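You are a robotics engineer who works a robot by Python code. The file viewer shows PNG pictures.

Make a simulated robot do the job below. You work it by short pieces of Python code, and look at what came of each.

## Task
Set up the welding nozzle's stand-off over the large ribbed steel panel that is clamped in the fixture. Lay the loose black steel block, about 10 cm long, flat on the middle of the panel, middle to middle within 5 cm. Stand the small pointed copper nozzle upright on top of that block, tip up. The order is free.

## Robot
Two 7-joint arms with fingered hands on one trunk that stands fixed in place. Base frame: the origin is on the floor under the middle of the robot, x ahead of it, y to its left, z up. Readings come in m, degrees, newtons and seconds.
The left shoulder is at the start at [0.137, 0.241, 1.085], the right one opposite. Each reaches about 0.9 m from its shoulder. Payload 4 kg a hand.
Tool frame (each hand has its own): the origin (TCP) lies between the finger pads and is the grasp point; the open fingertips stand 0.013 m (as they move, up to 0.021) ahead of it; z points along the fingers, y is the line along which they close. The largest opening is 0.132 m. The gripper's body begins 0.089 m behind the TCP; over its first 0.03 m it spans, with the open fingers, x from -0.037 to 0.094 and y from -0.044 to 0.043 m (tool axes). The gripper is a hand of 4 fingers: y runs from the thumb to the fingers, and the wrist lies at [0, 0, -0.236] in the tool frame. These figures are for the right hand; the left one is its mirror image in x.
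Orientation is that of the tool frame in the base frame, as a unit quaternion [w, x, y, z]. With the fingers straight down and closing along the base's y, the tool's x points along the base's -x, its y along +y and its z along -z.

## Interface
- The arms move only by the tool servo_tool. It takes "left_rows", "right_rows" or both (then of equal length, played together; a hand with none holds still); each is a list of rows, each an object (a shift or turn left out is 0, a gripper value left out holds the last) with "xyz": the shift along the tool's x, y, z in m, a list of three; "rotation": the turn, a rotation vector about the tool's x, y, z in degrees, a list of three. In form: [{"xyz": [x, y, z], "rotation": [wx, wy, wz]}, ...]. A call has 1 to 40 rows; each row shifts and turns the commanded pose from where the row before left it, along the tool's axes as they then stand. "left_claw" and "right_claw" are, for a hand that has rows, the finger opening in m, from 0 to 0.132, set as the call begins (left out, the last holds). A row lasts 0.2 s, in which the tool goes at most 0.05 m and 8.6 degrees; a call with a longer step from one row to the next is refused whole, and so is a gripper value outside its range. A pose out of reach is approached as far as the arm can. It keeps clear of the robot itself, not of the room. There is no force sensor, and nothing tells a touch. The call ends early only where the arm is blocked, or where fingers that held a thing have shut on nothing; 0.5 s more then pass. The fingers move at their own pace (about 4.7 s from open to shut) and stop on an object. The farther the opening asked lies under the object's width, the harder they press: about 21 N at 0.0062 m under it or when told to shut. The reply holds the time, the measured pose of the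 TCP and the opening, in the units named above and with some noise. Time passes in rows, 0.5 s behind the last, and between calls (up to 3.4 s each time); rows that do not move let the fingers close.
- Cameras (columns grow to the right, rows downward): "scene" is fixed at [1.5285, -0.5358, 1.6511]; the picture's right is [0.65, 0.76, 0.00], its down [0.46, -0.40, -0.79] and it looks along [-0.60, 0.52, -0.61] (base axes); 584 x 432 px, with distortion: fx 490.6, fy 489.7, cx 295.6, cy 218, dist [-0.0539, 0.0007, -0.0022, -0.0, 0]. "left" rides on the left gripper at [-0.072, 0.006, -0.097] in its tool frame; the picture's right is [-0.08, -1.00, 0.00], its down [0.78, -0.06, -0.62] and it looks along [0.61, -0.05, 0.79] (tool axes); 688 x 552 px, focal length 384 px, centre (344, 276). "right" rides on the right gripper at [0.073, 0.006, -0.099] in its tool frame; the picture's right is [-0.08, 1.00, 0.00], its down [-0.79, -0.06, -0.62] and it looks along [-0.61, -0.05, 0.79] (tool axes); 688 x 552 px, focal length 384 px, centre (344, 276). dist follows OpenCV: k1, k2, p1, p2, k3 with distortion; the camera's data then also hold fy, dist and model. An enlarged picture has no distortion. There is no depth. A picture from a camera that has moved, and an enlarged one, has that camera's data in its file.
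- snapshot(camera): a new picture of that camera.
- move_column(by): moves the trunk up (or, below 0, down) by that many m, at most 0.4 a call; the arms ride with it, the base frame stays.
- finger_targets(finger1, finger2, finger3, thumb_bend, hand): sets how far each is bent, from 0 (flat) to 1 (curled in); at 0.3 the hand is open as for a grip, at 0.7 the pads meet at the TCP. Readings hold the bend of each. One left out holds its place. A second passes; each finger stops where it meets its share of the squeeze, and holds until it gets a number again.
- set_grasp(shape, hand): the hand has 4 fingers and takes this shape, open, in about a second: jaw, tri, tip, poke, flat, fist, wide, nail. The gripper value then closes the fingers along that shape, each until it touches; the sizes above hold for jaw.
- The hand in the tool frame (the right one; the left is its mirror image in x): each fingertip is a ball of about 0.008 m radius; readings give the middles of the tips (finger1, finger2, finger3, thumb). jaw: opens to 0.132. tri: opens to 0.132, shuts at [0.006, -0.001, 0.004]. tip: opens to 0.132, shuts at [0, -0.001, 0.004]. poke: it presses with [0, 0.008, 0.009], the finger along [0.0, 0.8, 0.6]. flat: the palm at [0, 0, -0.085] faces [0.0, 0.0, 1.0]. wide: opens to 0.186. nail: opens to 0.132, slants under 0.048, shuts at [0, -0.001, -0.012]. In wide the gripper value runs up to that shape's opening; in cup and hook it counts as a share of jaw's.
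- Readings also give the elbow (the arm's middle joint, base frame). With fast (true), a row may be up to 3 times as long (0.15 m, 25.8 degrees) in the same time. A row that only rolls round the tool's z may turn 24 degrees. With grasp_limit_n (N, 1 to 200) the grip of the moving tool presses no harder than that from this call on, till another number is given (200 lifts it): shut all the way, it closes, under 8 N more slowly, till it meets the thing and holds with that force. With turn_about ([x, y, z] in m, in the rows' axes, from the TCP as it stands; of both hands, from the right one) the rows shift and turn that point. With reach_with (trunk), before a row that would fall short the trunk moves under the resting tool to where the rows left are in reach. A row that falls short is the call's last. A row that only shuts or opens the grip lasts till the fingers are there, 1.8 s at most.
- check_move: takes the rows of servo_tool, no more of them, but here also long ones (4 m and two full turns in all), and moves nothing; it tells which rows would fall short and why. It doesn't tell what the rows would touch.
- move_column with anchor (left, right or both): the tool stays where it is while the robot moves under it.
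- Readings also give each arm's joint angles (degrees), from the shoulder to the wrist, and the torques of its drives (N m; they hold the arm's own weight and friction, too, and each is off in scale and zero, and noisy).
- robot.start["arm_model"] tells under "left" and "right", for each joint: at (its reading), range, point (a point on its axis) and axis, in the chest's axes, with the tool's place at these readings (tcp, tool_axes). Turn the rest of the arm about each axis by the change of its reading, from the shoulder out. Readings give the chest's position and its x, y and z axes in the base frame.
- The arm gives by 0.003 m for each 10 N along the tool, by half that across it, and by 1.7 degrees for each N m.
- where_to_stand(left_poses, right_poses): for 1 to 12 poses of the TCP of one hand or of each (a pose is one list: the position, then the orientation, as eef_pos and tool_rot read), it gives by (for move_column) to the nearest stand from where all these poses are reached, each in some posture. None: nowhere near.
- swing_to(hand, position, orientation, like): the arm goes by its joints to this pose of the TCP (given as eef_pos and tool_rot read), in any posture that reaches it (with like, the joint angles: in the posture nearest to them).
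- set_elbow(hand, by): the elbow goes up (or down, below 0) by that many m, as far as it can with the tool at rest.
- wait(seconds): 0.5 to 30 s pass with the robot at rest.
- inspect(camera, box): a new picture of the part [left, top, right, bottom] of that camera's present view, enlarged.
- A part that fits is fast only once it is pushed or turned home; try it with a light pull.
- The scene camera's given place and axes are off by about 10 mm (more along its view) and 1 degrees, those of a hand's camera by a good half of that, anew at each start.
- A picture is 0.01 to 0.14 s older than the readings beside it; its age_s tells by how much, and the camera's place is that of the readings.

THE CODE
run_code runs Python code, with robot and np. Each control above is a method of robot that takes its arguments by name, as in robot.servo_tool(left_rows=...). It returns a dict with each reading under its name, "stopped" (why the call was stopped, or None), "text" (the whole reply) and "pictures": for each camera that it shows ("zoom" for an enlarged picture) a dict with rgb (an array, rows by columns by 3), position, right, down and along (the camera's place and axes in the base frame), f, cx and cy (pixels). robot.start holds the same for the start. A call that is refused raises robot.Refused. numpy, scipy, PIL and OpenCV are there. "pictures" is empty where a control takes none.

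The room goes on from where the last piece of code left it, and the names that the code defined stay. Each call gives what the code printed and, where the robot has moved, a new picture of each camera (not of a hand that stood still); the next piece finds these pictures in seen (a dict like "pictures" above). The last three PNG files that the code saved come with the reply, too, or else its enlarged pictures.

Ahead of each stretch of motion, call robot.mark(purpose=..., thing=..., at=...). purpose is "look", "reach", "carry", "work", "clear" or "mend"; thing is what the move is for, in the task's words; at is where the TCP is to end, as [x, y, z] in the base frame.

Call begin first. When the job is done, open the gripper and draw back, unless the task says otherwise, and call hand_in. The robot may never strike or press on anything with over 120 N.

Request:
begin()

```text
The code runs in /workdir/runs/start0.
time: 0.0
left_eef_pos: [0.4173, 0.4602, 1.0551]
left_tool_rot: [0.001, 0.0, 1.0, 0.0]
left_opening: 0.1317
left_shape: jaw
left_bend: [0.3, 0.3, 0.3, 0.3]
left_fingertips: [[-0.0223, 0.0743, 0.0048], [-0.0007, 0.0736, 0.0049], [0.0236, 0.0736, 0.0053], [-0.0008, -0.0753, 0.004]]
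left_joint angles: [169.6, -16.7, -65.3, 114.0, 36.4, -71.1, 15.5]
left_joint torques: [11.68, -2.39, -3.27, -4.43, -0.01, 0.02, 0.05]
left_elbow: [0.3181, 0.1678, 1.3673]
right_eef_pos: [0.5075, -0.0215, 1.1183]
right_tool_rot: [0.0, -0.001, 1.0, 0.0]
right_opening: 0.132
right_shape: jaw
right_bend: [0.3, 0.3, 0.3, 0.3]
right_fingertips: [[0.0231, 0.074, 0.005], [0.0004, 0.0741, 0.0053], [-0.0223, 0.0737, 0.0051], [-0.0002, -0.0753, 0.0044]]
right_joint angles: [169.5, 10.8, 57.9, 90.3, 148.8, 82.2, 147.2]
right_joint torques: [12.51, 2.53, 5.86, -5.81, -0.19, 0.06, 0.14]
right_elbow: [0.3221, -0.2805, 1.3708]
trunk travel left (down, up): [-0.103, 0.248]
chest position: [0.1184, 0.0007, 1.0911]
chest axes: [[0.9405, 0.0, -0.3397], [0.0, 1.0, 0.0], [0.3397, 0.0, 0.9405]]
at 0 s; pictures: scene, right, left
```

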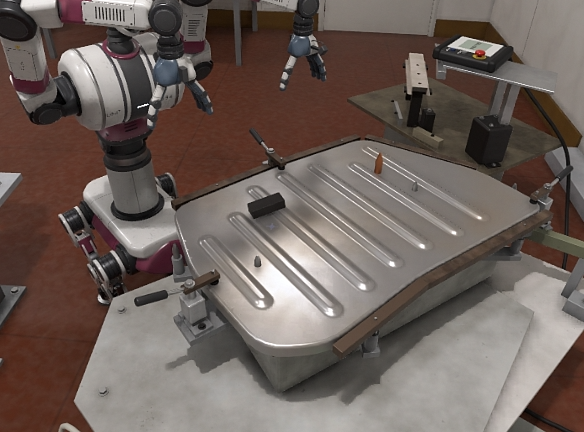

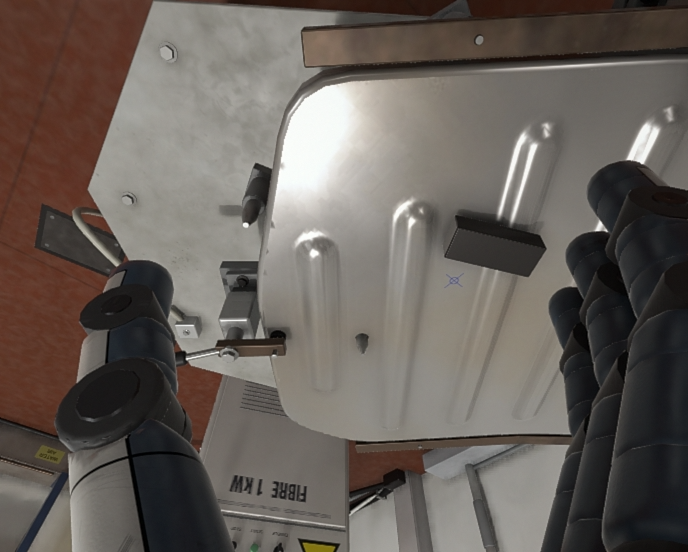

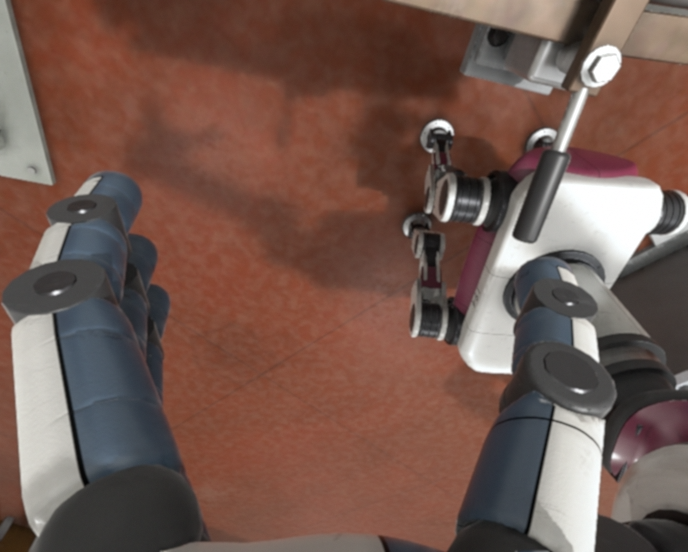

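```python
from PIL import Image
import json
S=robot.start
for k,v in S['pictures'].items():
    print(k,{a:(np.round(b,4).tolist() if a!='rgb' and not isinstance(b,str) else (b if isinstance(b,str) else b.shape)) for a,b in v.items()})
print(S['arm_model'])
z1=robot.inspect(camera='scene',box=[150,110,584,400])
z2=robot.inspect(camera='scene',box=[340,135,440,210])
z3=robot.inspect(camera='scene',box=[220,175,320,275])
for z in (z1,z2,z3):
    print({a:(np.round(b,4).tolist() if a!='rgb' and not isinstance(b,str) else (b if isinstance(b,str) else b.shape)) for a,b in z['pictures']['zoom'].items()})
```

```text
scene {'position': [1.5285, -0.5358, 1.6511], 'right': [0.6502, 0.7598, 0.0], 'down': [0.4623, -0.3956, -0.7936], 'along': [-0.603, 0.516, -0.6085], 'f': 490.6, 'cx': 295.6, 'cy': 218.0, 'fy': 489.7, 'dist': [-0.0539, 0.0007, -0.0022, -0.0, 0.0], 'model': 'radial', 'age_s': 0.102, 'rgb': (432, 584, 3)}
right {'position': [0.4358, -0.014, 1.2176], 'right': [0.0774, 0.997, -0.0004], 'down': [0.7855, -0.0607, 0.616], 'along': [0.614, -0.048, -0.7878], 'f': 383.6, 'cx': 344.0, 'cy': 276.0, 'age_s': 0.071, 'rgb': (552, 688, 3)}
left {'position': [0.4901, 0.4655, 1.1525], 'right': [0.0776, -0.997, 0.0002], 'down': [-0.7844, -0.0609, 0.6173], 'along': [-0.6154, -0.048, -0.7868], 'f': 383.6, 'cx': 344.0, 'cy': 276.0, 'age_s': 0.098, 'rgb': (552, 688, 3)}
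{'left': {'at': [169.6, -16.69, -65.35, 114.03, 36.39, -71.15, 15.48], 'range': [[-66.0, 170.0], [-23.0, 147.0], [-147.0, 147.0], [2.0, 144.0], [-164.0, 164.0], [-115.0, 115.0], [-172.0, 172.0]], 'point': [[0.02, 0.1702, 0.0], [0.02, 0.2412, 0.0], [0.0378, 0.2116, 0.097], [0.0933, 0.1691, 0.3289], [0.139, 0.2644, 0.3352], [0.2138, 0.4608, 0.2882], [0.2325, 0.4608, 0.2365]], 'axis': [[0.0, -1.0, 0.0], [-0.9836, 0.0, 0.1806], [-0.173, 0.2872, -0.9421], [-0.8723, 0.3996, 0.282], [-0.3474, -0.9121, 0.2179], [0.9064, -0.267, 0.3274], [-0.3398, -0.0002, 0.9405]], 'slides': [False, False, False, False, False, False, False], 'tcp': [0.2941, 0.4609, 0.066], 'tool_axes': [[-0.9405, 0.0001, -0.3398], [0.0, 1.0, 0.0002], [0.3398, 0.0002, -0.9405]]}, 'right': {'at': [169.55, 10.76, 57.9, 90.3, 148.83, 82.19, 147.23], 'range': [[-66.0, 170.0], [-23.0, 147.0], [-147.0, 147.0], [2.0, 144.0], [-164.0, 164.0], [-115.0, 115.0], [-172.0, 172.0]], 'point': [[0.02, -0.1702, 0.0], [0.02, -0.2412, 0.0], [0.0384, -0.2604, 0.0995], [0.098, -0.28, 0.3334], [0.1593, -0.201, 0.3683], [0.2778, -0.0215, 0.3799], [0.2965, -0.0215, 0.3282]], 'axis': [[0.0, -1.0, 0.0], [0.9834, 0.0, -0.1815], [0.1783, -0.1867, 0.9661], [-0.8151, 0.522, 0.2513], [0.5503, 0.8332, 0.0541], [-0.7912, 0.5411, -0.2852], [0.3392, 0.0002, -0.9407]], 'slides': [False, False, False, False, False, False, False], 'tcp': [0.358, -0.0215, 0.1576], 'tool_axes': [[-0.9407, -0.0003, -0.3392], [-0.0003, 1.0, 0.0001], [0.3392, 0.0002, -0.9407]]}}
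{'position': [1.5285, -0.5358, 1.6511], 'right': [0.6502, 0.7598, 0.0], 'down': [0.4623, -0.3956, -0.7936], 'along': [-0.603, 0.516, -0.6085], 'f': 644.2, 'cx': 193.8, 'cy': 166.7, 'age_s': 0.102, 'rgb': (436, 584, 3)}
{'position': [1.5285, -0.5358, 1.6511], 'right': [0.6502, 0.7598, 0.0], 'down': [0.4623, -0.3956, -0.7936], 'along': [-0.603, 0.516, -0.6085], 'f': 2832.9, 'cx': -255.7, 'cy': 482.1, 'age_s': 0.102, 'rgb': (436, 584, 3)}
{'position': [1.5285, -0.5358, 1.6511], 'right': [0.6502, 0.7598, 0.0], 'down': [0.4623, -0.3956, -0.7936], 'along': [-0.603, 0.516, -0.6085], 'f': 2134.2, 'cx': 403.7, 'cy': 187.2, 'age_s': 0.102, 'rgb': (436, 584, 3)}
at 0 s; pictures: 002_zoom.png, 003_zoom.png, 004_zoom.png
```

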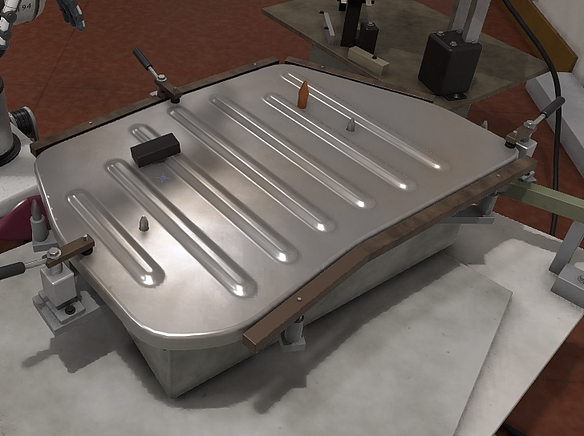

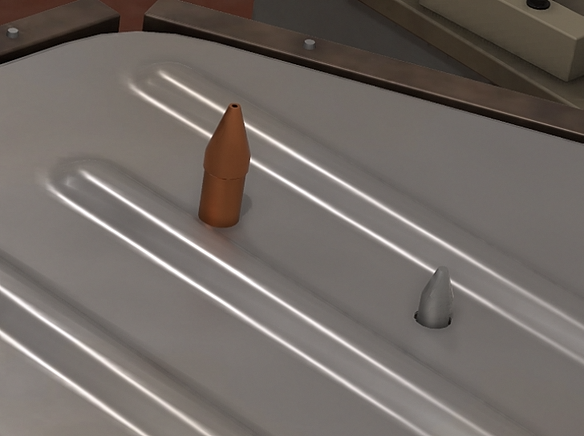

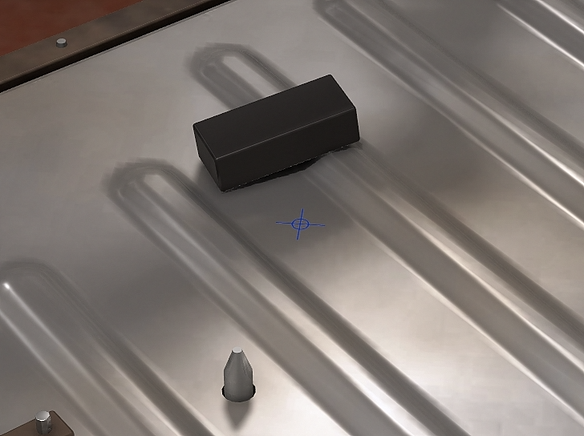

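```python
def sv(p,name,scale=1):
    im=Image.fromarray(p['rgb'].astype(np.uint8))
    if scale!=1: im=im.resize((int(im.width*scale),int(im.height*scale)),Image.LANCZOS)
    im.save(name)
zr1=robot.inspect(camera='right',box=[430,190,570,302])['pictures']['zoom']
zs_block=robot.inspect(camera='scene',box=[235,182,303,232])['pictures']['zoom']
zr2=robot.inspect(camera='right',box=[240,0,688,470])['pictures']['zoom']
for z in (zr1,zs_block,zr2): print(z['f'],z['cx'],z['cy'],z['rgb'].shape)
```

```text
1885.0 -422.6 423.4 (552, 688, 3)
4209.6 520.1 312.7 (436, 584, 3)
450.5 284.0 324.2 (552, 688, 3)
at 0 s; pictures: 005_zoom.png, 006_zoom.png, 007_zoom.png
```

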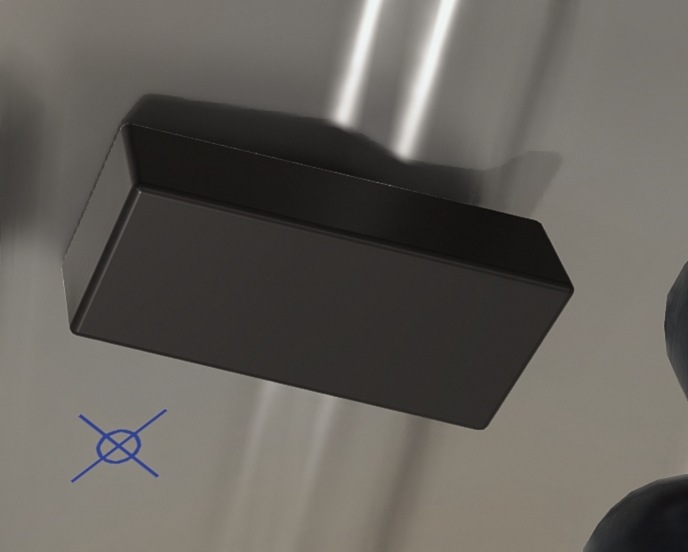

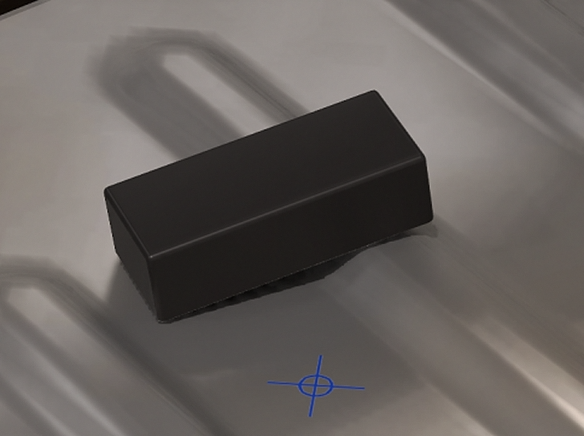

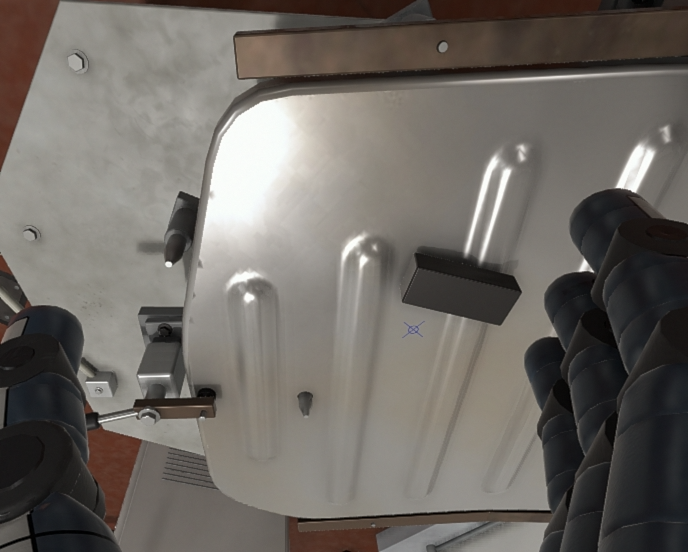

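```python
import cv2
def ray(p,u,v):
    if 'dist' in p and p.get('dist') is not None:
        K=np.array([[p['f'],0,p['cx']],[0,p.get('fy',p['f']),p['cy']],[0,0,1]])
        x,y=cv2.undistortPoints(np.array([[[u,v]]],float),K,np.array(p['dist'],float))[0,0]
    else:
        x=(u-p['cx'])/p['f'];y=(v-p['cy'])/p['f']
    d=np.array(p['right'])*x+np.array(p['down'])*y+np.array(p['along'])
    return np.array(p['position'],float),d/np.linalg.norm(d)
def tri(*obs):
    A=np.zeros((3,3));b=np.zeros(3);R=[]
    for p,u,v in obs:
        o,d=ray(p,u,v);M=np.eye(3)-np.outer(d,d);A+=M;b+=M@o;R.append((o,M))
    X=np.linalg.solve(A,b)
    return X,[float(np.linalg.norm(M@(X-o))) for o,M in R]
def onz(p,u,v,z):
    o,d=ray(p,u,v);return o+d*(z-o[2])/d[2]
def proj(p,X):
    d=np.array(X)-np.array(p['position']);x=d@np.array(p['right']);y=d@np.array(p['down']);z=d@np.array(p['along'])
    x/=z;y/=z
    if 'dist' in p and p.get('dist') is not None:
        k1,k2,p1,p2,k3=p['dist'];r2=x*x+y*y;c=1+k1*r2+k2*r2*r2
        x,y=x*c+2*p1*x*y+p2*(r2+2*x*x),y*c+p1*(r2+2*y*y)+2*p2*x*y
    return np.array([p['cx']+p['f']*x,p['cy']+p.get('fy',p['f'])*y])
np.set_printoptions(precision=4,suppress=True)
Zs1=z1['pictures']['zoom'];Zs2=z2['pictures']['zoom'];Zs3=z3['pictures']['zoom']
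pairs={'mark':((zs_block,316,385),(zr1,119,446)),
'top far -y':((zs_block,150,258),(zr1,73,332)),
'top far +y':((zs_block,425,155),(zr1,485,429)),
'top near +y':((zs_block,376,90),(zr1,573,290)),
'top near -y':((zs_block,105,190),(zr1,140,188)),
'bot far -y':((zs_block,160,322),(zr1,63,265)),
'pin tip':((Zs3,238,351),(zr2,306,414)),
'bolt on near bar':((Zs3,62,42),(zr2,443,47)),
'clamp bolt':((Zs1,54,254),(zr2,149,414)),
}
for k,v in pairs.items(): print(k,*tri(*v))
```

```text
mark [0.7261 0.0826 0.8574] [0.013060311051825873, 0.013060311051825885]
top far -y [0.6719 0.0618 0.8844] [0.01279887914549345, 0.012798879145493474]
top far +y [0.6953 0.149  0.8968] [0.0117309638657547, 0.011730963865754587]
top near +y [0.6594 0.1582 0.8985] [0.01150038924501719, 0.011500389245017282]
top near -y [0.636  0.0714 0.8861] [0.013121510432900088, 0.013121510432900186]
bot far -y [0.672  0.0644 0.8584] [0.01323892732151006, 0.013238927321510061]
pin tip [ 0.8183 -0.0313  0.8819] [0.01285878666065519, 0.012858786660655134]
bolt on near bar [0.4794 0.0764 0.8645] [0.012863621467142561, 0.012863621467142554]
clamp bolt [ 0.8048 -0.2057  0.8847] [0.013034148272618522, 0.013034148272618422]
at 0 s; pictures: none, as the robot has not moved
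```

```python
from scipy.spatial.transform import Rotation as Rot
from PIL import ImageDraw
def Rq(q): return Rot.from_quat([q[1],q[2],q[3],q[0]]).as_matrix()
def qR(R):
    q=Rot.from_matrix(R).as_quat();return [float(q[3]),float(q[0]),float(q[1]),float(q[2])]
def tips(r,h): return np.array(r[h+'_eef_pos'])+np.array(r[h+'_fingertips'])@Rq(r[h+'_tool_rot']).T
def draw(p,pts,name,scale=1.5,rad=None):
    im=Image.fromarray(p['rgb'].astype(np.uint8));im=im.resize((int(im.width*scale),int(im.height*scale)),Image.LANCZOS)
    d=ImageDraw.Draw(im)
    for X in pts:
        u,v=(proj(p,X)+0.0)*scale
        r=3 if rad is None else rad*p['f']*scale/((np.array(X)-p['position'])@np.array(p['along']))
        d.ellipse([u-r,v-r,u+r,v+r],outline=(0,255,0))
    im.save(name)
zhr=robot.inspect(camera='scene',box=[130,60,230,135])['pictures']['zoom']
zhl=robot.inspect(camera='scene',box=[255,25,355,100])['pictures']['zoom']
draw(zhr,tips(S,'right'),'a.png',2,0.008);draw(zhl,tips(S,'left'),'b.png',2,0.008)
draw(S['pictures']['right'],tips(S,'right'),'c.png',1.5,0.008)
print([proj(zhr,X) for X in tips(S,'right')]);print([proj(zhl,X) for X in tips(S,'left')])
```

```text
[array([441.4804, 270.2927]), array([469.3023, 287.3454]), array([496.6598, 304.042 ]), array([166.3348, 386.4064])]
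[array([425.1414, 311.203 ]), array([397.8484, 300.6767]), array([368.6653, 289.1883]), array([195.7869, 367.2752])]
at 0 s; pictures: a.png, b.png, c.png
```

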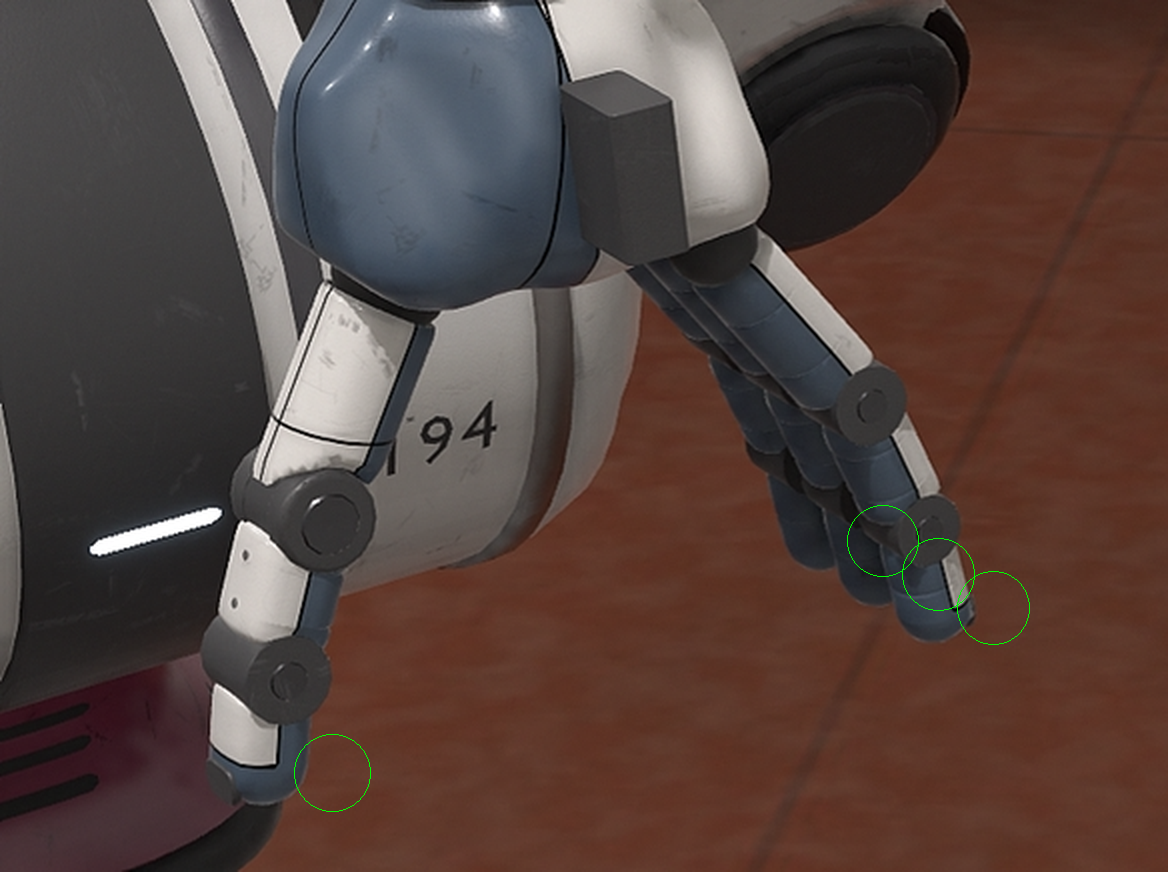

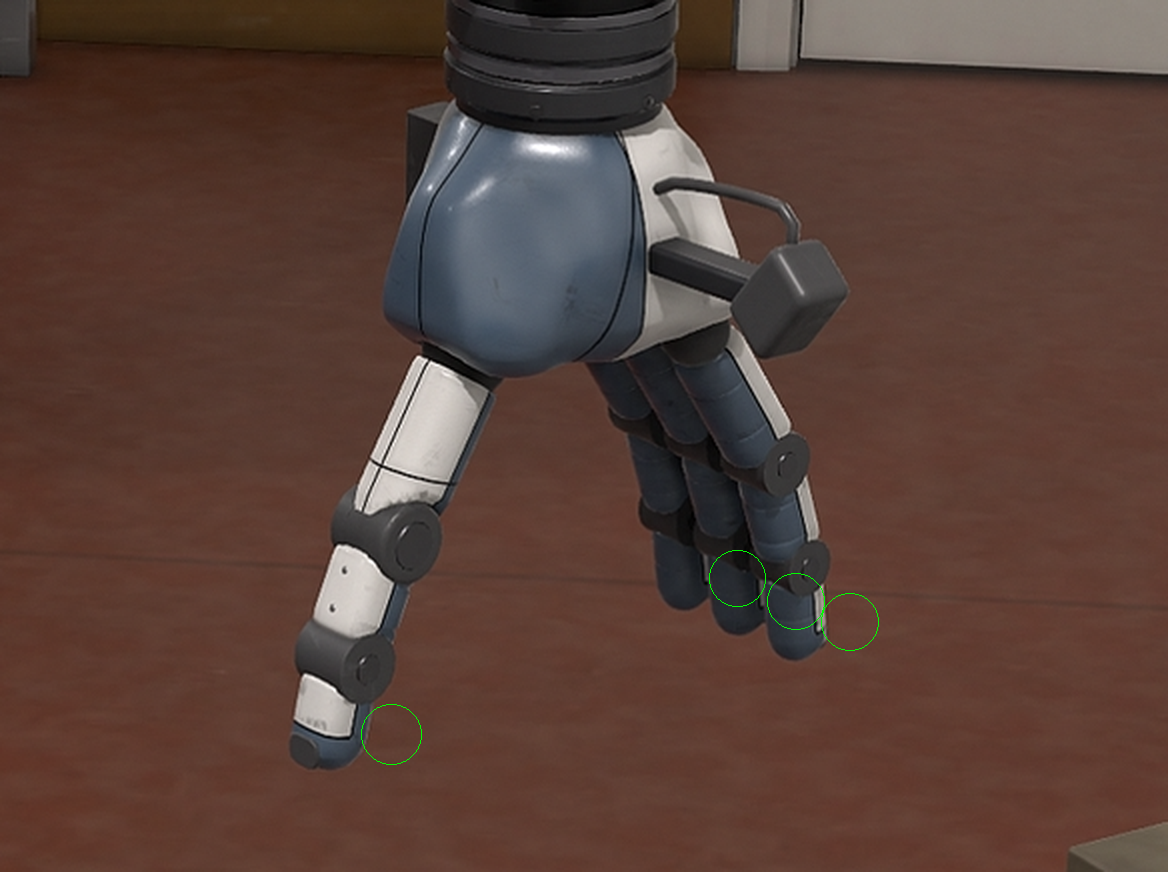

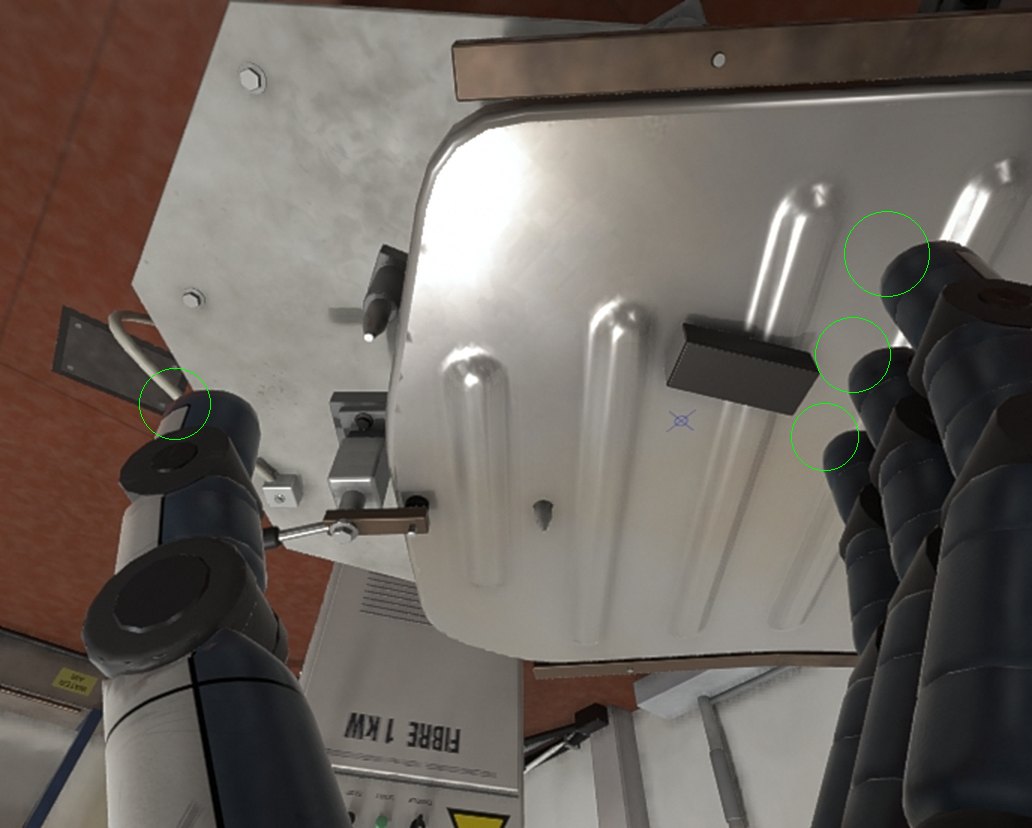

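```python
def grid(p,name,scale=1.5,step=50,gamma=1.0):
    a=(255*(p['rgb']/255.)**gamma).astype(np.uint8)
    im=Image.fromarray(a);im=im.resize((int(im.width*scale),int(im.height*scale)),Image.LANCZOS)
    d=ImageDraw.Draw(im)
    for x in range(0,p['rgb'].shape[1],step):
        for y in range(0,p['rgb'].shape[0],step):
            d.line([x*scale-3,y*scale,x*scale+3,y*scale],fill=(0,255,0));d.line([x*scale,y*scale-3,x*scale,y*scale+3],fill=(0,255,0))
        d.text((x*scale+2,2),str(x),fill=(255,255,0))
    for y in range(0,p['rgb'].shape[0],step): d.text((2,y*scale+2),str(y),fill=(255,255,0))
    im.save(name)
def zoom(cam,box): return robot.inspect(camera=cam,box=box)['pictures']['zoom']
zrf=zoom('right',[480,150,688,340]);zrt=zoom('right',[70,230,200,334])
zlf=zoom('left',[20,160,230,330]);zlt=zoom('left',[480,230,610,334])
def mont(ps,name,gamma=1.0):
    a=np.concatenate([p['rgb'] for p in ps],1);Image.fromarray((255*(a/255.)**gamma).astype(np.uint8)).save(name)
mont([zrf,zrt],'a.png',0.7);mont([zlf,zlt],'b.png',0.8)
draw(S['pictures']['left'],tips(S,'left'),'c.png',1.5,0.008)
```

```text
at 0 s; pictures: a.png, b.png, c.png
```

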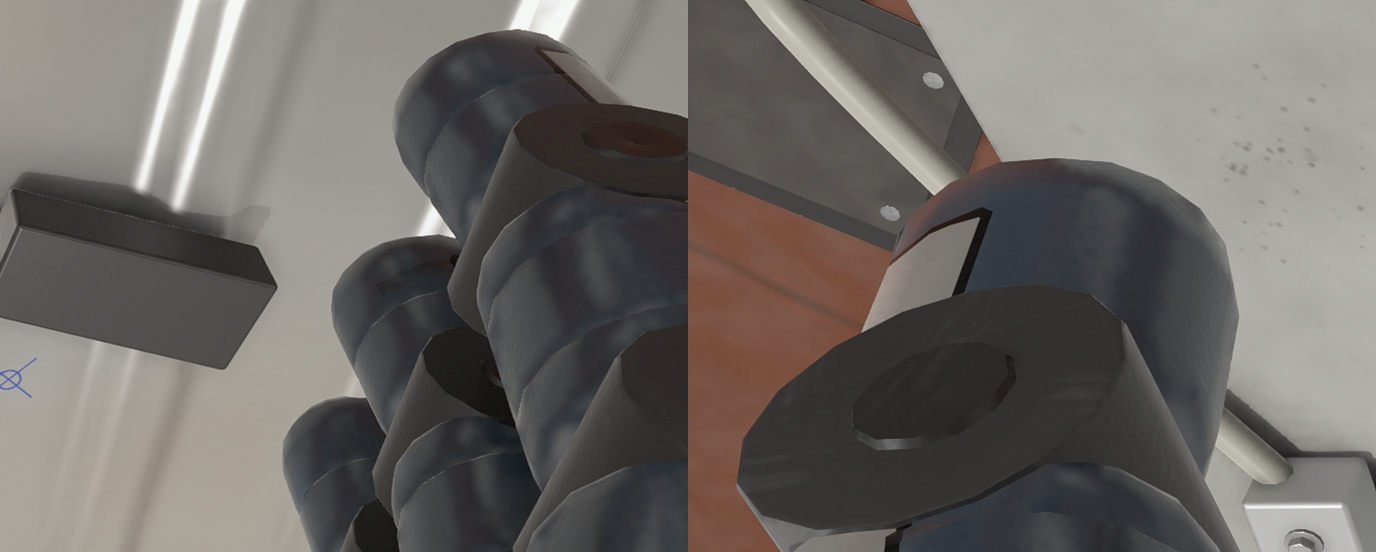

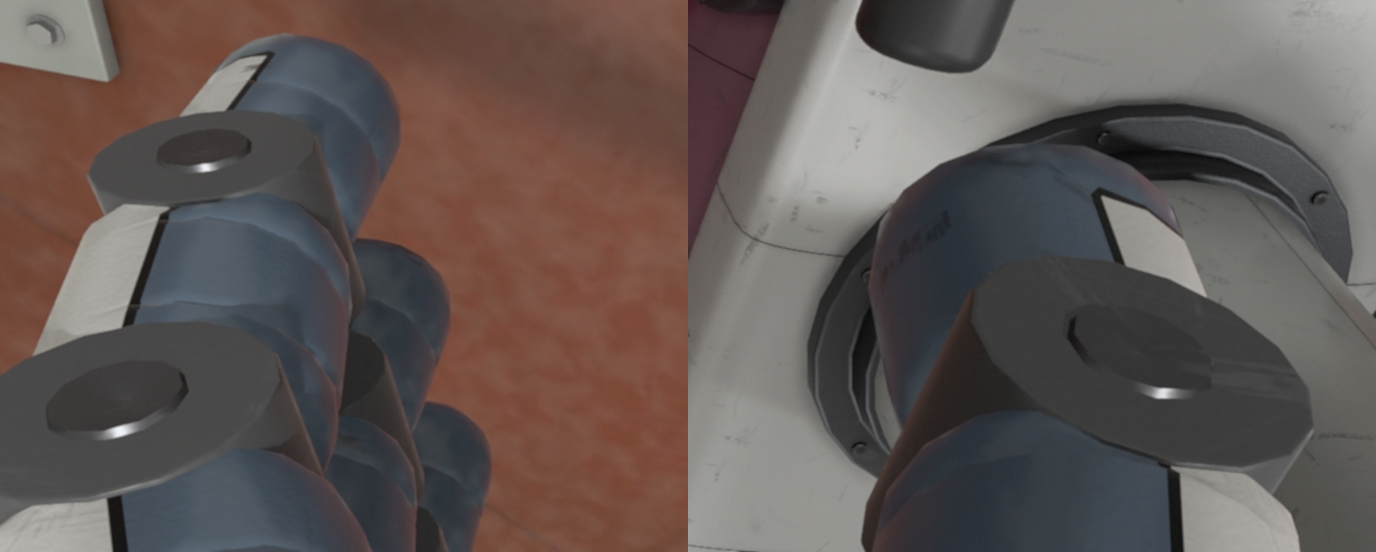

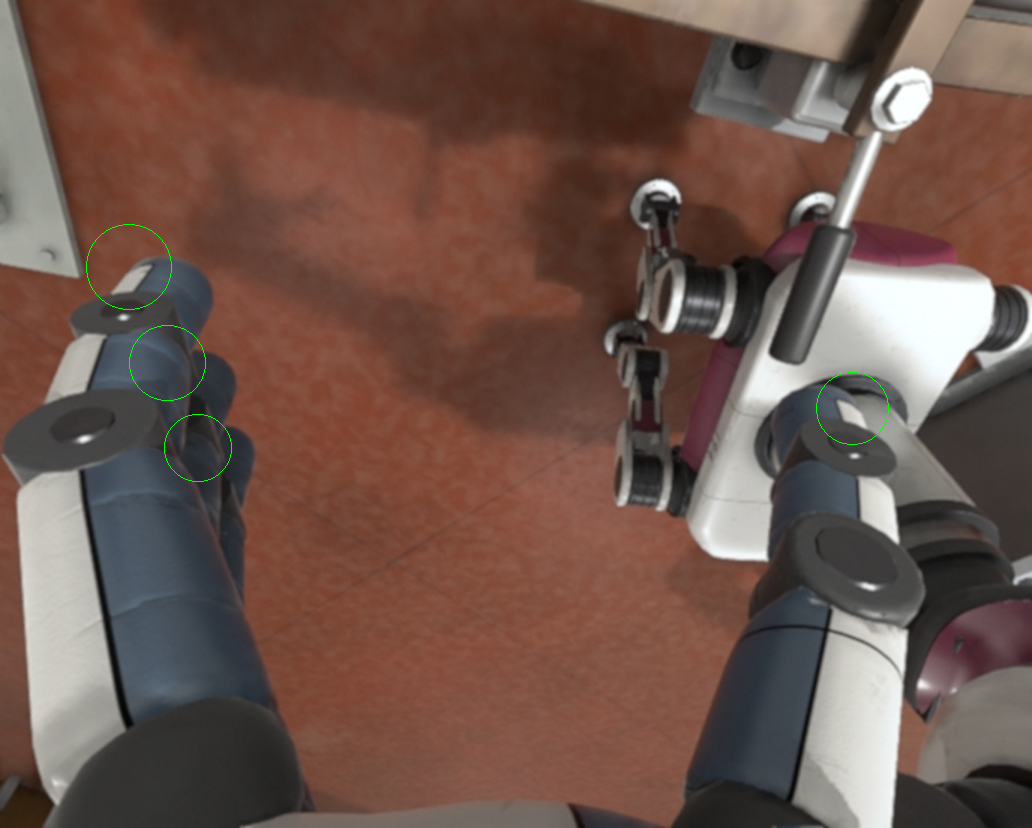

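```python
za=zoom('scene',[80,250,230,362]); zb=zoom('scene',[235,115,315,175]); zc=zoom('scene',[70,320,220,432]); zd=zoom('scene',[310,280,420,362])
mont([za,zb],'a.png');mont([zc,zd],'b.png')
ze=zoom('right',[80,0,380,240]); zf=zoom('right',[200,280,460,488])
mont([ze,zf],'c.png')
```

```text
at 0 s; pictures: a.png, b.png, c.png
```

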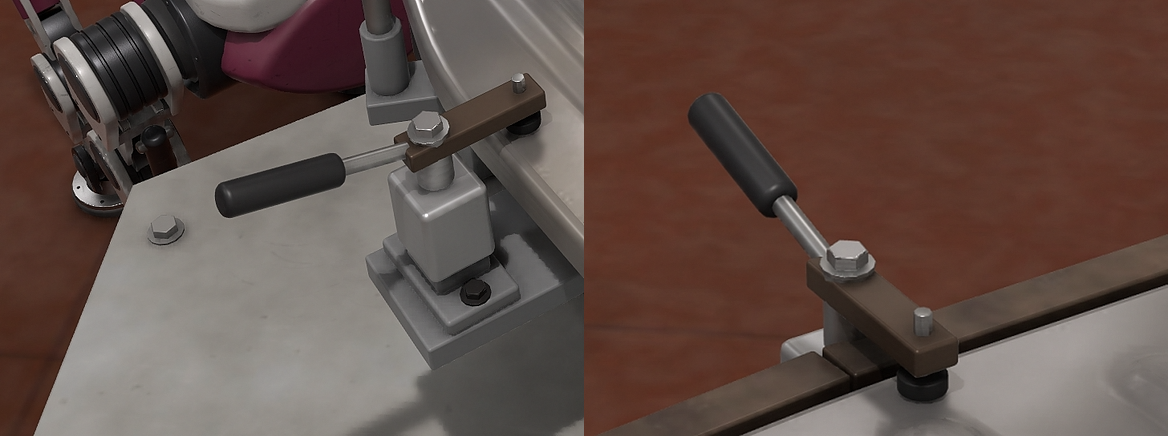

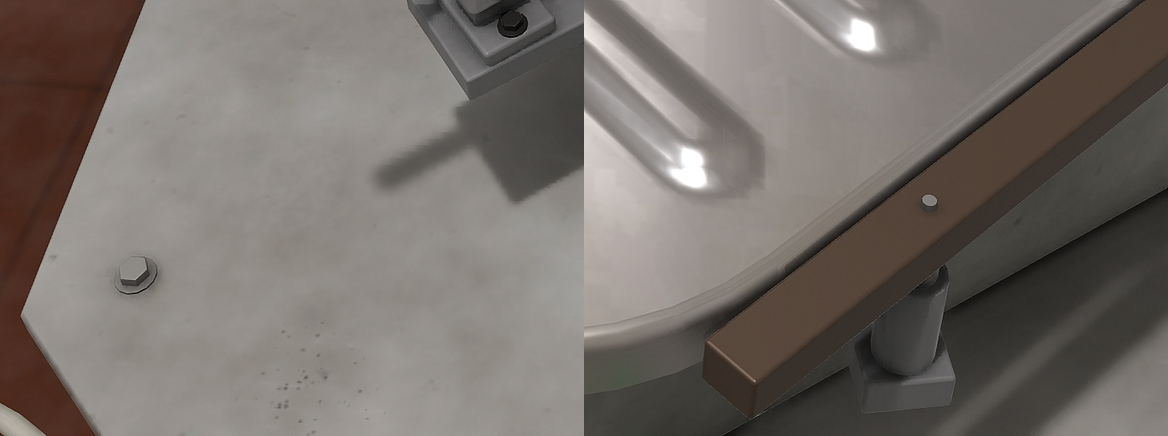

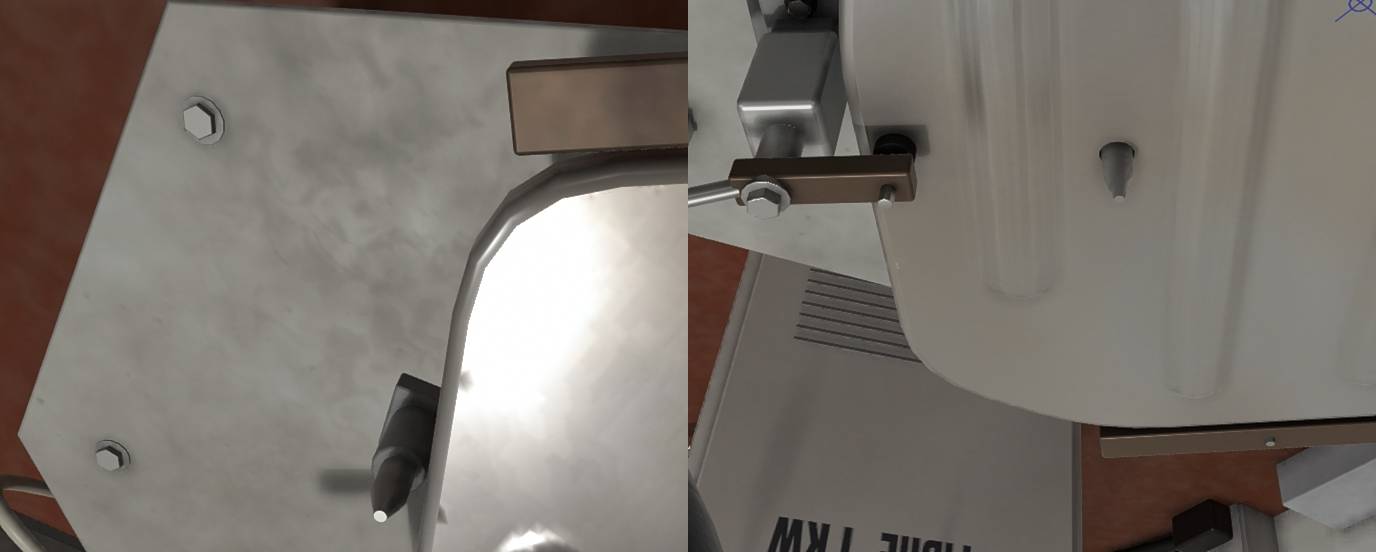

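```python
from scipy.optimize import least_squares
def tag(p,c): p['cam']=c; return p
for p in (Zs1,Zs2,Zs3,zs_block,zhr,zhl,za,zb,zc,zd,S['pictures']['scene']): tag(p,0)
for p in (zr1,zr2,zrf,zrt,ze,zf,S['pictures']['right']): tag(p,1)
for p in (zlf,zlt,S['pictures']['left']): tag(p,2)
CI={'scene':0,'right':1,'left':2}
def zoom(cam,box): return tag(robot.inspect(camera=cam,box=[int(b) for b in box])['pictures']['zoom'],CI[cam])
CAL=np.zeros((3,6))
def cor(p,cal=None):
    c=(CAL if cal is None else cal)[p['cam']]
    R=np.array([p['right'],p['down'],p['along']],float).T
    R2=R@Rot.from_rotvec(c[3:]).as_matrix()
    q=dict(p);q['position']=np.array(p['position'])+R@c[:3];q['right'],q['down'],q['along']=R2.T
    return q
pairs.pop('clamp bolt',None)
pairs.update({'bolt1':((za,164,225),(ze,198,121)),'bolt2':((zc,133,267),(ze,109,458)),
'plate c1':((za,133,184),(ze,169,2)),'plate c2':((zc,22,316),(ze,19,435)),
'clampbolt':((za,426,121),(zf,763-688,208)),'clamp pin':((za,518,77),(zf,885-688,203)),
'farbolt':((zd,930-584,200),(zf,1270-688,443)),'pin tip':((Zs3,238,351),(zf,1119-688,199)),
'nearclamp':((zb,847-584,249),(S['pictures']['left'],605,68))})
tr=tips(S,'right');tl=tips(S,'left')
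nomR=np.array([[0.023,0.074,0.005],[0,0.074,0.005],[-0.023,0.074,0.005],[0,-0.0755,0.004]]);nomL=nomR*[-1,1,1]
tr=np.array(S['right_eef_pos'])+nomR@Rq(S['right_tool_rot']).T;tl=np.array(S['left_eef_pos'])+nomL@Rq(S['left_tool_rot']).T
sil=[(zrf,tr[0],0,[(393,125),(400,95),(430,60),(470,38),(500,31),(535,33)]),
(zrf,tr[1],0,[(332,305),(340,275),(365,253),(400,239),(435,235)]),
(zrf,tr[2],0,[(283,455),(290,428),(310,407),(335,398),(360,398)]),
(zrt,tr[3],1,[(209,235),(252,190),(312,162),(372,158),(442,170),(502,203),(537,245),(550,310)]),
(zlf,tl[0],0,[(250,45),(285,34),(330,42),(370,65),(395,100),(400,130)]),
(zlf,tl[1],0,[(360,240),(400,248),(435,272),(450,305)]),
(zlf,tl[2],0,[(430,403),(460,411),(483,435),(491,465)]),
(zlt,tl[3],1,[(183,285),(192,225),(222,186),(282,153),(352,143),(412,152),(462,182),(490,220)])]
cen=[(zhr,tr[0],820/2,533/2),(zhr,tr[1],874/2,568/2),(zhr,tr[2],933/2,604/2),(zhr,tr[3],258/2,760/2),
(zhl,tl[0],795/2,631/2),(zhl,tl[1],739/2,606/2),(zhl,tl[2],685/2,582/2),(zhl,tl[3],327/2,735/2)]
known=[]
def resid(x,verbose=False):
    cal=x[:18].reshape(3,6);rad=x[18:20];r=[]
    r+=list(cal[0,:3]/[0.007,0.007,0.014])+list(cal[0,3:]/np.radians(0.8))
    for i in(1,2): r+=list(cal[i,:3]/[0.004,0.004,0.008])+list(cal[i,3:]/np.radians(0.5))
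    r+=list((rad-[0.008,0.0098])/0.0004)
    for p,X,k,pts in sil:
        q=cor(p,cal);e=[]
        for u,v in pts:
            o,d=ray(q,u,v);e.append((np.linalg.norm(np.cross(X-o,d))-rad[k]))
        if verbose: print('sil',np.round(np.array(e)*1000,2))
        r+=list(np.array(e)/0.0007)
    for p,X,u,v in cen:
        o,d=ray(cor(p,cal),u,v);e=np.cross(X-o,d);r+=list(e/0.0012)
        if verbose: print('cen',np.round(e*1000,2))
    for k,ob in pairs.items():
        ob=[(cor(p,cal),u,v) for p,u,v in ob];X,e=tri(*ob)
        for p,u,v in ob:
            o,d=ray(p,u,v);r+=list(np.cross(X-o,d)/0.0006)
        if verbose: print(k,X,np.round(np.array(e)*1000,2))
    return np.array(r)
def calib():
    global CAL
    s=least_squares(resid,np.r_[CAL.ravel(),0.008,0.0098],x_scale=0.01,loss='soft_l1');CAL=s.x[:18].reshape(3,6)
    resid(s.x,True);print(CAL[:,:3],np.degrees(CAL[:,3:]),s.x[18:])
calib()
```

```text
sil [-0.07 -0.06 -0.22 -0.13  0.01  0.1 ]
sil [-0.06  0.2  -0.06 -0.13  0.17]
sil [-0.09  0.16  0.28  0.11 -0.16]
sil [ 0.39  0.24  0.02 -0.36 -0.31 -0.01  0.25  0.23]
sil [-0.03  0.18  0.04  0.12  0.16  0.09]
sil [-0.11 -0.19  0.01  0.04]
sil [-0.06  0.17 -0.01 -0.14]
sil [ 0.11  0.22  0.   -0.36 -0.41 -0.06  0.11  0.1 ]
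cen [ 0.12 -0.24 -0.48]
cen [-0.03 -0.16 -0.12]
cen [ 0.07 -0.34 -0.49]
cen [-0.19 -0.34  0.08]
cen [ 0.08 -0.07 -0.26]
cen [ 0.13  0.   -0.23]
cen [ 0.16 -0.1  -0.48]
cen [-0.33  0.1   0.75]
mark [0.7306 0.0887 0.8491] [0.03 0.03]
top far -y [0.6756 0.0675 0.8758] [0.04 0.04]
top far +y [0.7004 0.1568 0.888 ] [0.13 0.13]
top near +y [0.6639 0.1667 0.8888] [0.15 0.15]
top near -y [0.6392 0.0777 0.8768] [0.41 0.41]
bot far -y [0.6755 0.0705 0.8494] [0.12 0.12]
pin tip [ 0.8238 -0.0282  0.878 ] [0.01 0.01]
bolt on near bar [0.4785 0.0846 0.8516] [0.22 0.22]
bolt1 [ 0.4936 -0.2806  0.5873] [0.18 0.18]
bolt2 [ 0.7116 -0.4334  0.5872] [0.14 0.14]
plate c1 [ 0.4334 -0.2787  0.5808] [0.34 0.34]
plate c2 [ 0.6917 -0.5014  0.5769] [0.27 0.27]
clampbolt [ 0.8051 -0.202   0.8877] [0.33 0.33]
clamp pin [ 0.8072 -0.1417  0.887 ] [0.21 0.21]
farbolt [1.1186 0.0631 0.8506] [0.05 0.05]
nearclamp [0.4668 0.2962 0.8892] [0.28 0.28]
[[ 0.0001 -0.0077  0.0006]
 [-0.0084 -0.0054 -0.0003]
 [ 0.0003 -0.0036 -0.0138]] [[-0.24    0.7906 -0.728 ]
 [ 0.262  -0.0328  0.1257]
 [-0.1885  0.1321  0.1868]] [0.0081 0.0099]
at 0 s; pictures: none, as the robot has not moved
```

```python
def ortho(ps,z,x0,x1,y0,y1,res):
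    xs=np.arange(x1,x0,-res);ys=np.arange(y1,y0,-res)
    X,Y=np.meshgrid(xs,ys,indexing='ij');P=np.stack([X,Y,np.full_like(X,z)],-1)
    out=np.zeros(X.shape+(3,),np.uint8)
    for p in ps:
        q=cor(p);d=P-q['position'];zz=d@q['along'];u=q['cx']+q['f']*(d@q['right'])/zz-0.5;v=q['cy']+q['f']*(d@q['down'])/zz-0.5
        m=(u>1)&(v>1)&(u<p['rgb'].shape[1]-2)&(v<p['rgb'].shape[0]-2)&(zz>0)
        im=cv2.remap(p['rgb'].astype(np.uint8),u.astype(np.float32),v.astype(np.float32),cv2.INTER_LINEAR);out[m]=im[m]
    return out
def ortho_save(ps,z,x0,x1,y0,y1,res,name,step=0.1,marks=()):
    o=ortho(ps,z,x0,x1,y0,y1,res);im=Image.fromarray(o);d=ImageDraw.Draw(im)
    for x in np.arange(np.ceil(x0/step)*step,x1,step):
        v=(x1-x)/res;d.text((2,v),'%.2f'%x,fill=(255,255,0))
        for y in np.arange(np.ceil(y0/step)*step,y1,step):
            u=(y1-y)/res;d.line([u-3,v,u+3,v],fill=(0,255,0));d.line([u,v-3,u,v+3],fill=(0,255,0));d.text((u,2),'%.2f'%y,fill=(255,255,0))
    for m in marks:
        u=(y1-m[1])/res;v=(x1-m[0])/res;d.ellipse([u-3,v-3,u+3,v+3],outline=(255,0,0))
    im.save(name);return o
tiles=[zoom('scene',[x,y,x+150,y+112]) for x in (160,290,420) for y in (120,210,280)]
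o=ortho_save(tiles,0.849,0.4,1.2,-0.3,0.9,0.001,'a.png')
```

```text
at 0 s; pictures: a.png
```

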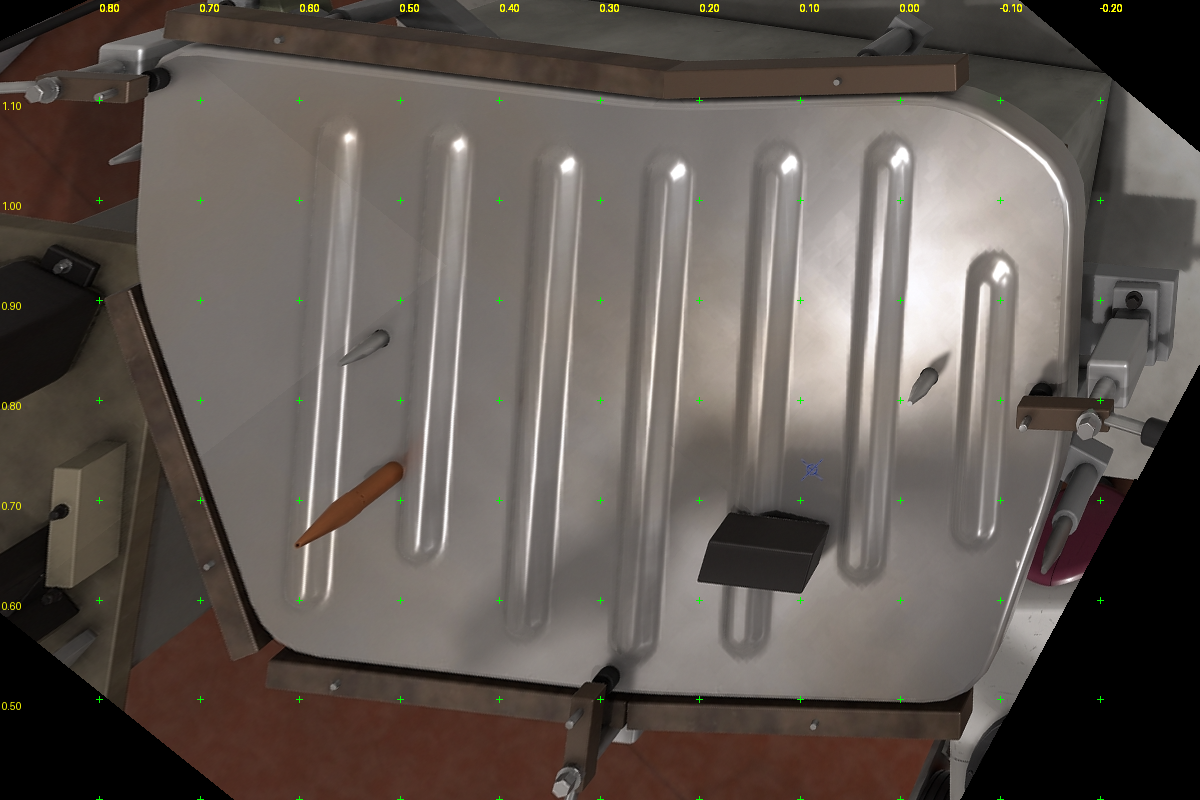

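```python
outl=np.array([(150,85),(165,60),(200,50),(400,72),(660,100),(930,96),(980,110),(1050,158),(1072,205),(1072,300),(1065,450),(1030,570),(990,670),(965,693),(930,702),(620,692),(310,655),(275,638),(245,600),(190,440),(143,285),(137,230)],float)
W=np.c_[1.2-outl[:,1]/1000,0.9-outl[:,0]/1000]
m=cv2.moments(W.astype(np.float32));print('centroid',m['m10']/m['m00'],m['m01']/m['m00'],'aabb',(W.min(0)+W.max(0))/2)
a=np.radians(-4.5);Rr=np.array([[np.cos(a),-np.sin(a)],[np.sin(a),np.cos(a)]]);L=W@Rr;print('obb',Rr@((L.min(0)+L.max(0))/2),L.max(0)-L.min(0))
zn=zoom('scene',[358,148,400,180]);grid(zn,'a.png',2)
def Rtool(yaw_y,tilt=0):
    a=np.radians(yaw_y);y=np.array([np.cos(a),np.sin(a),0]);z=np.array([0,0,-1.]);x=np.cross(y,z)
    return np.c_[x,y,z]@Rot.from_euler('y',-tilt,degrees=True).as_matrix()
print(Rtool(90,10))
for t in (0,7.5,15,25):
    P=[[0.67,0.117,0.872]+qR(Rtool(-15.6,t-7.5)),[0.82,0.303,0.866]+qR(Rtool(85.5,t)),[0.727,0.51,0.885]+qR(Rtool(90,t)),[0.82,0.303,0.97]+qR(Rtool(85.5,t))]
    print(t,robot.where_to_stand(left_poses=P)['text'])
```

```text
centroid 0.826581574525268 0.28731623082019775 aabb [0.824  0.2955]
obb [0.8199 0.3022] [0.6185 0.9424]
[[-0.9848  0.      0.1736]
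 [ 0.      1.     -0.    ]
 [-0.1736  0.     -0.9848]]
0 by: None
7.5 by: -0.1
15 by: -0.1
25 by: -0.1
at 0 s; pictures: scene, a.png
```

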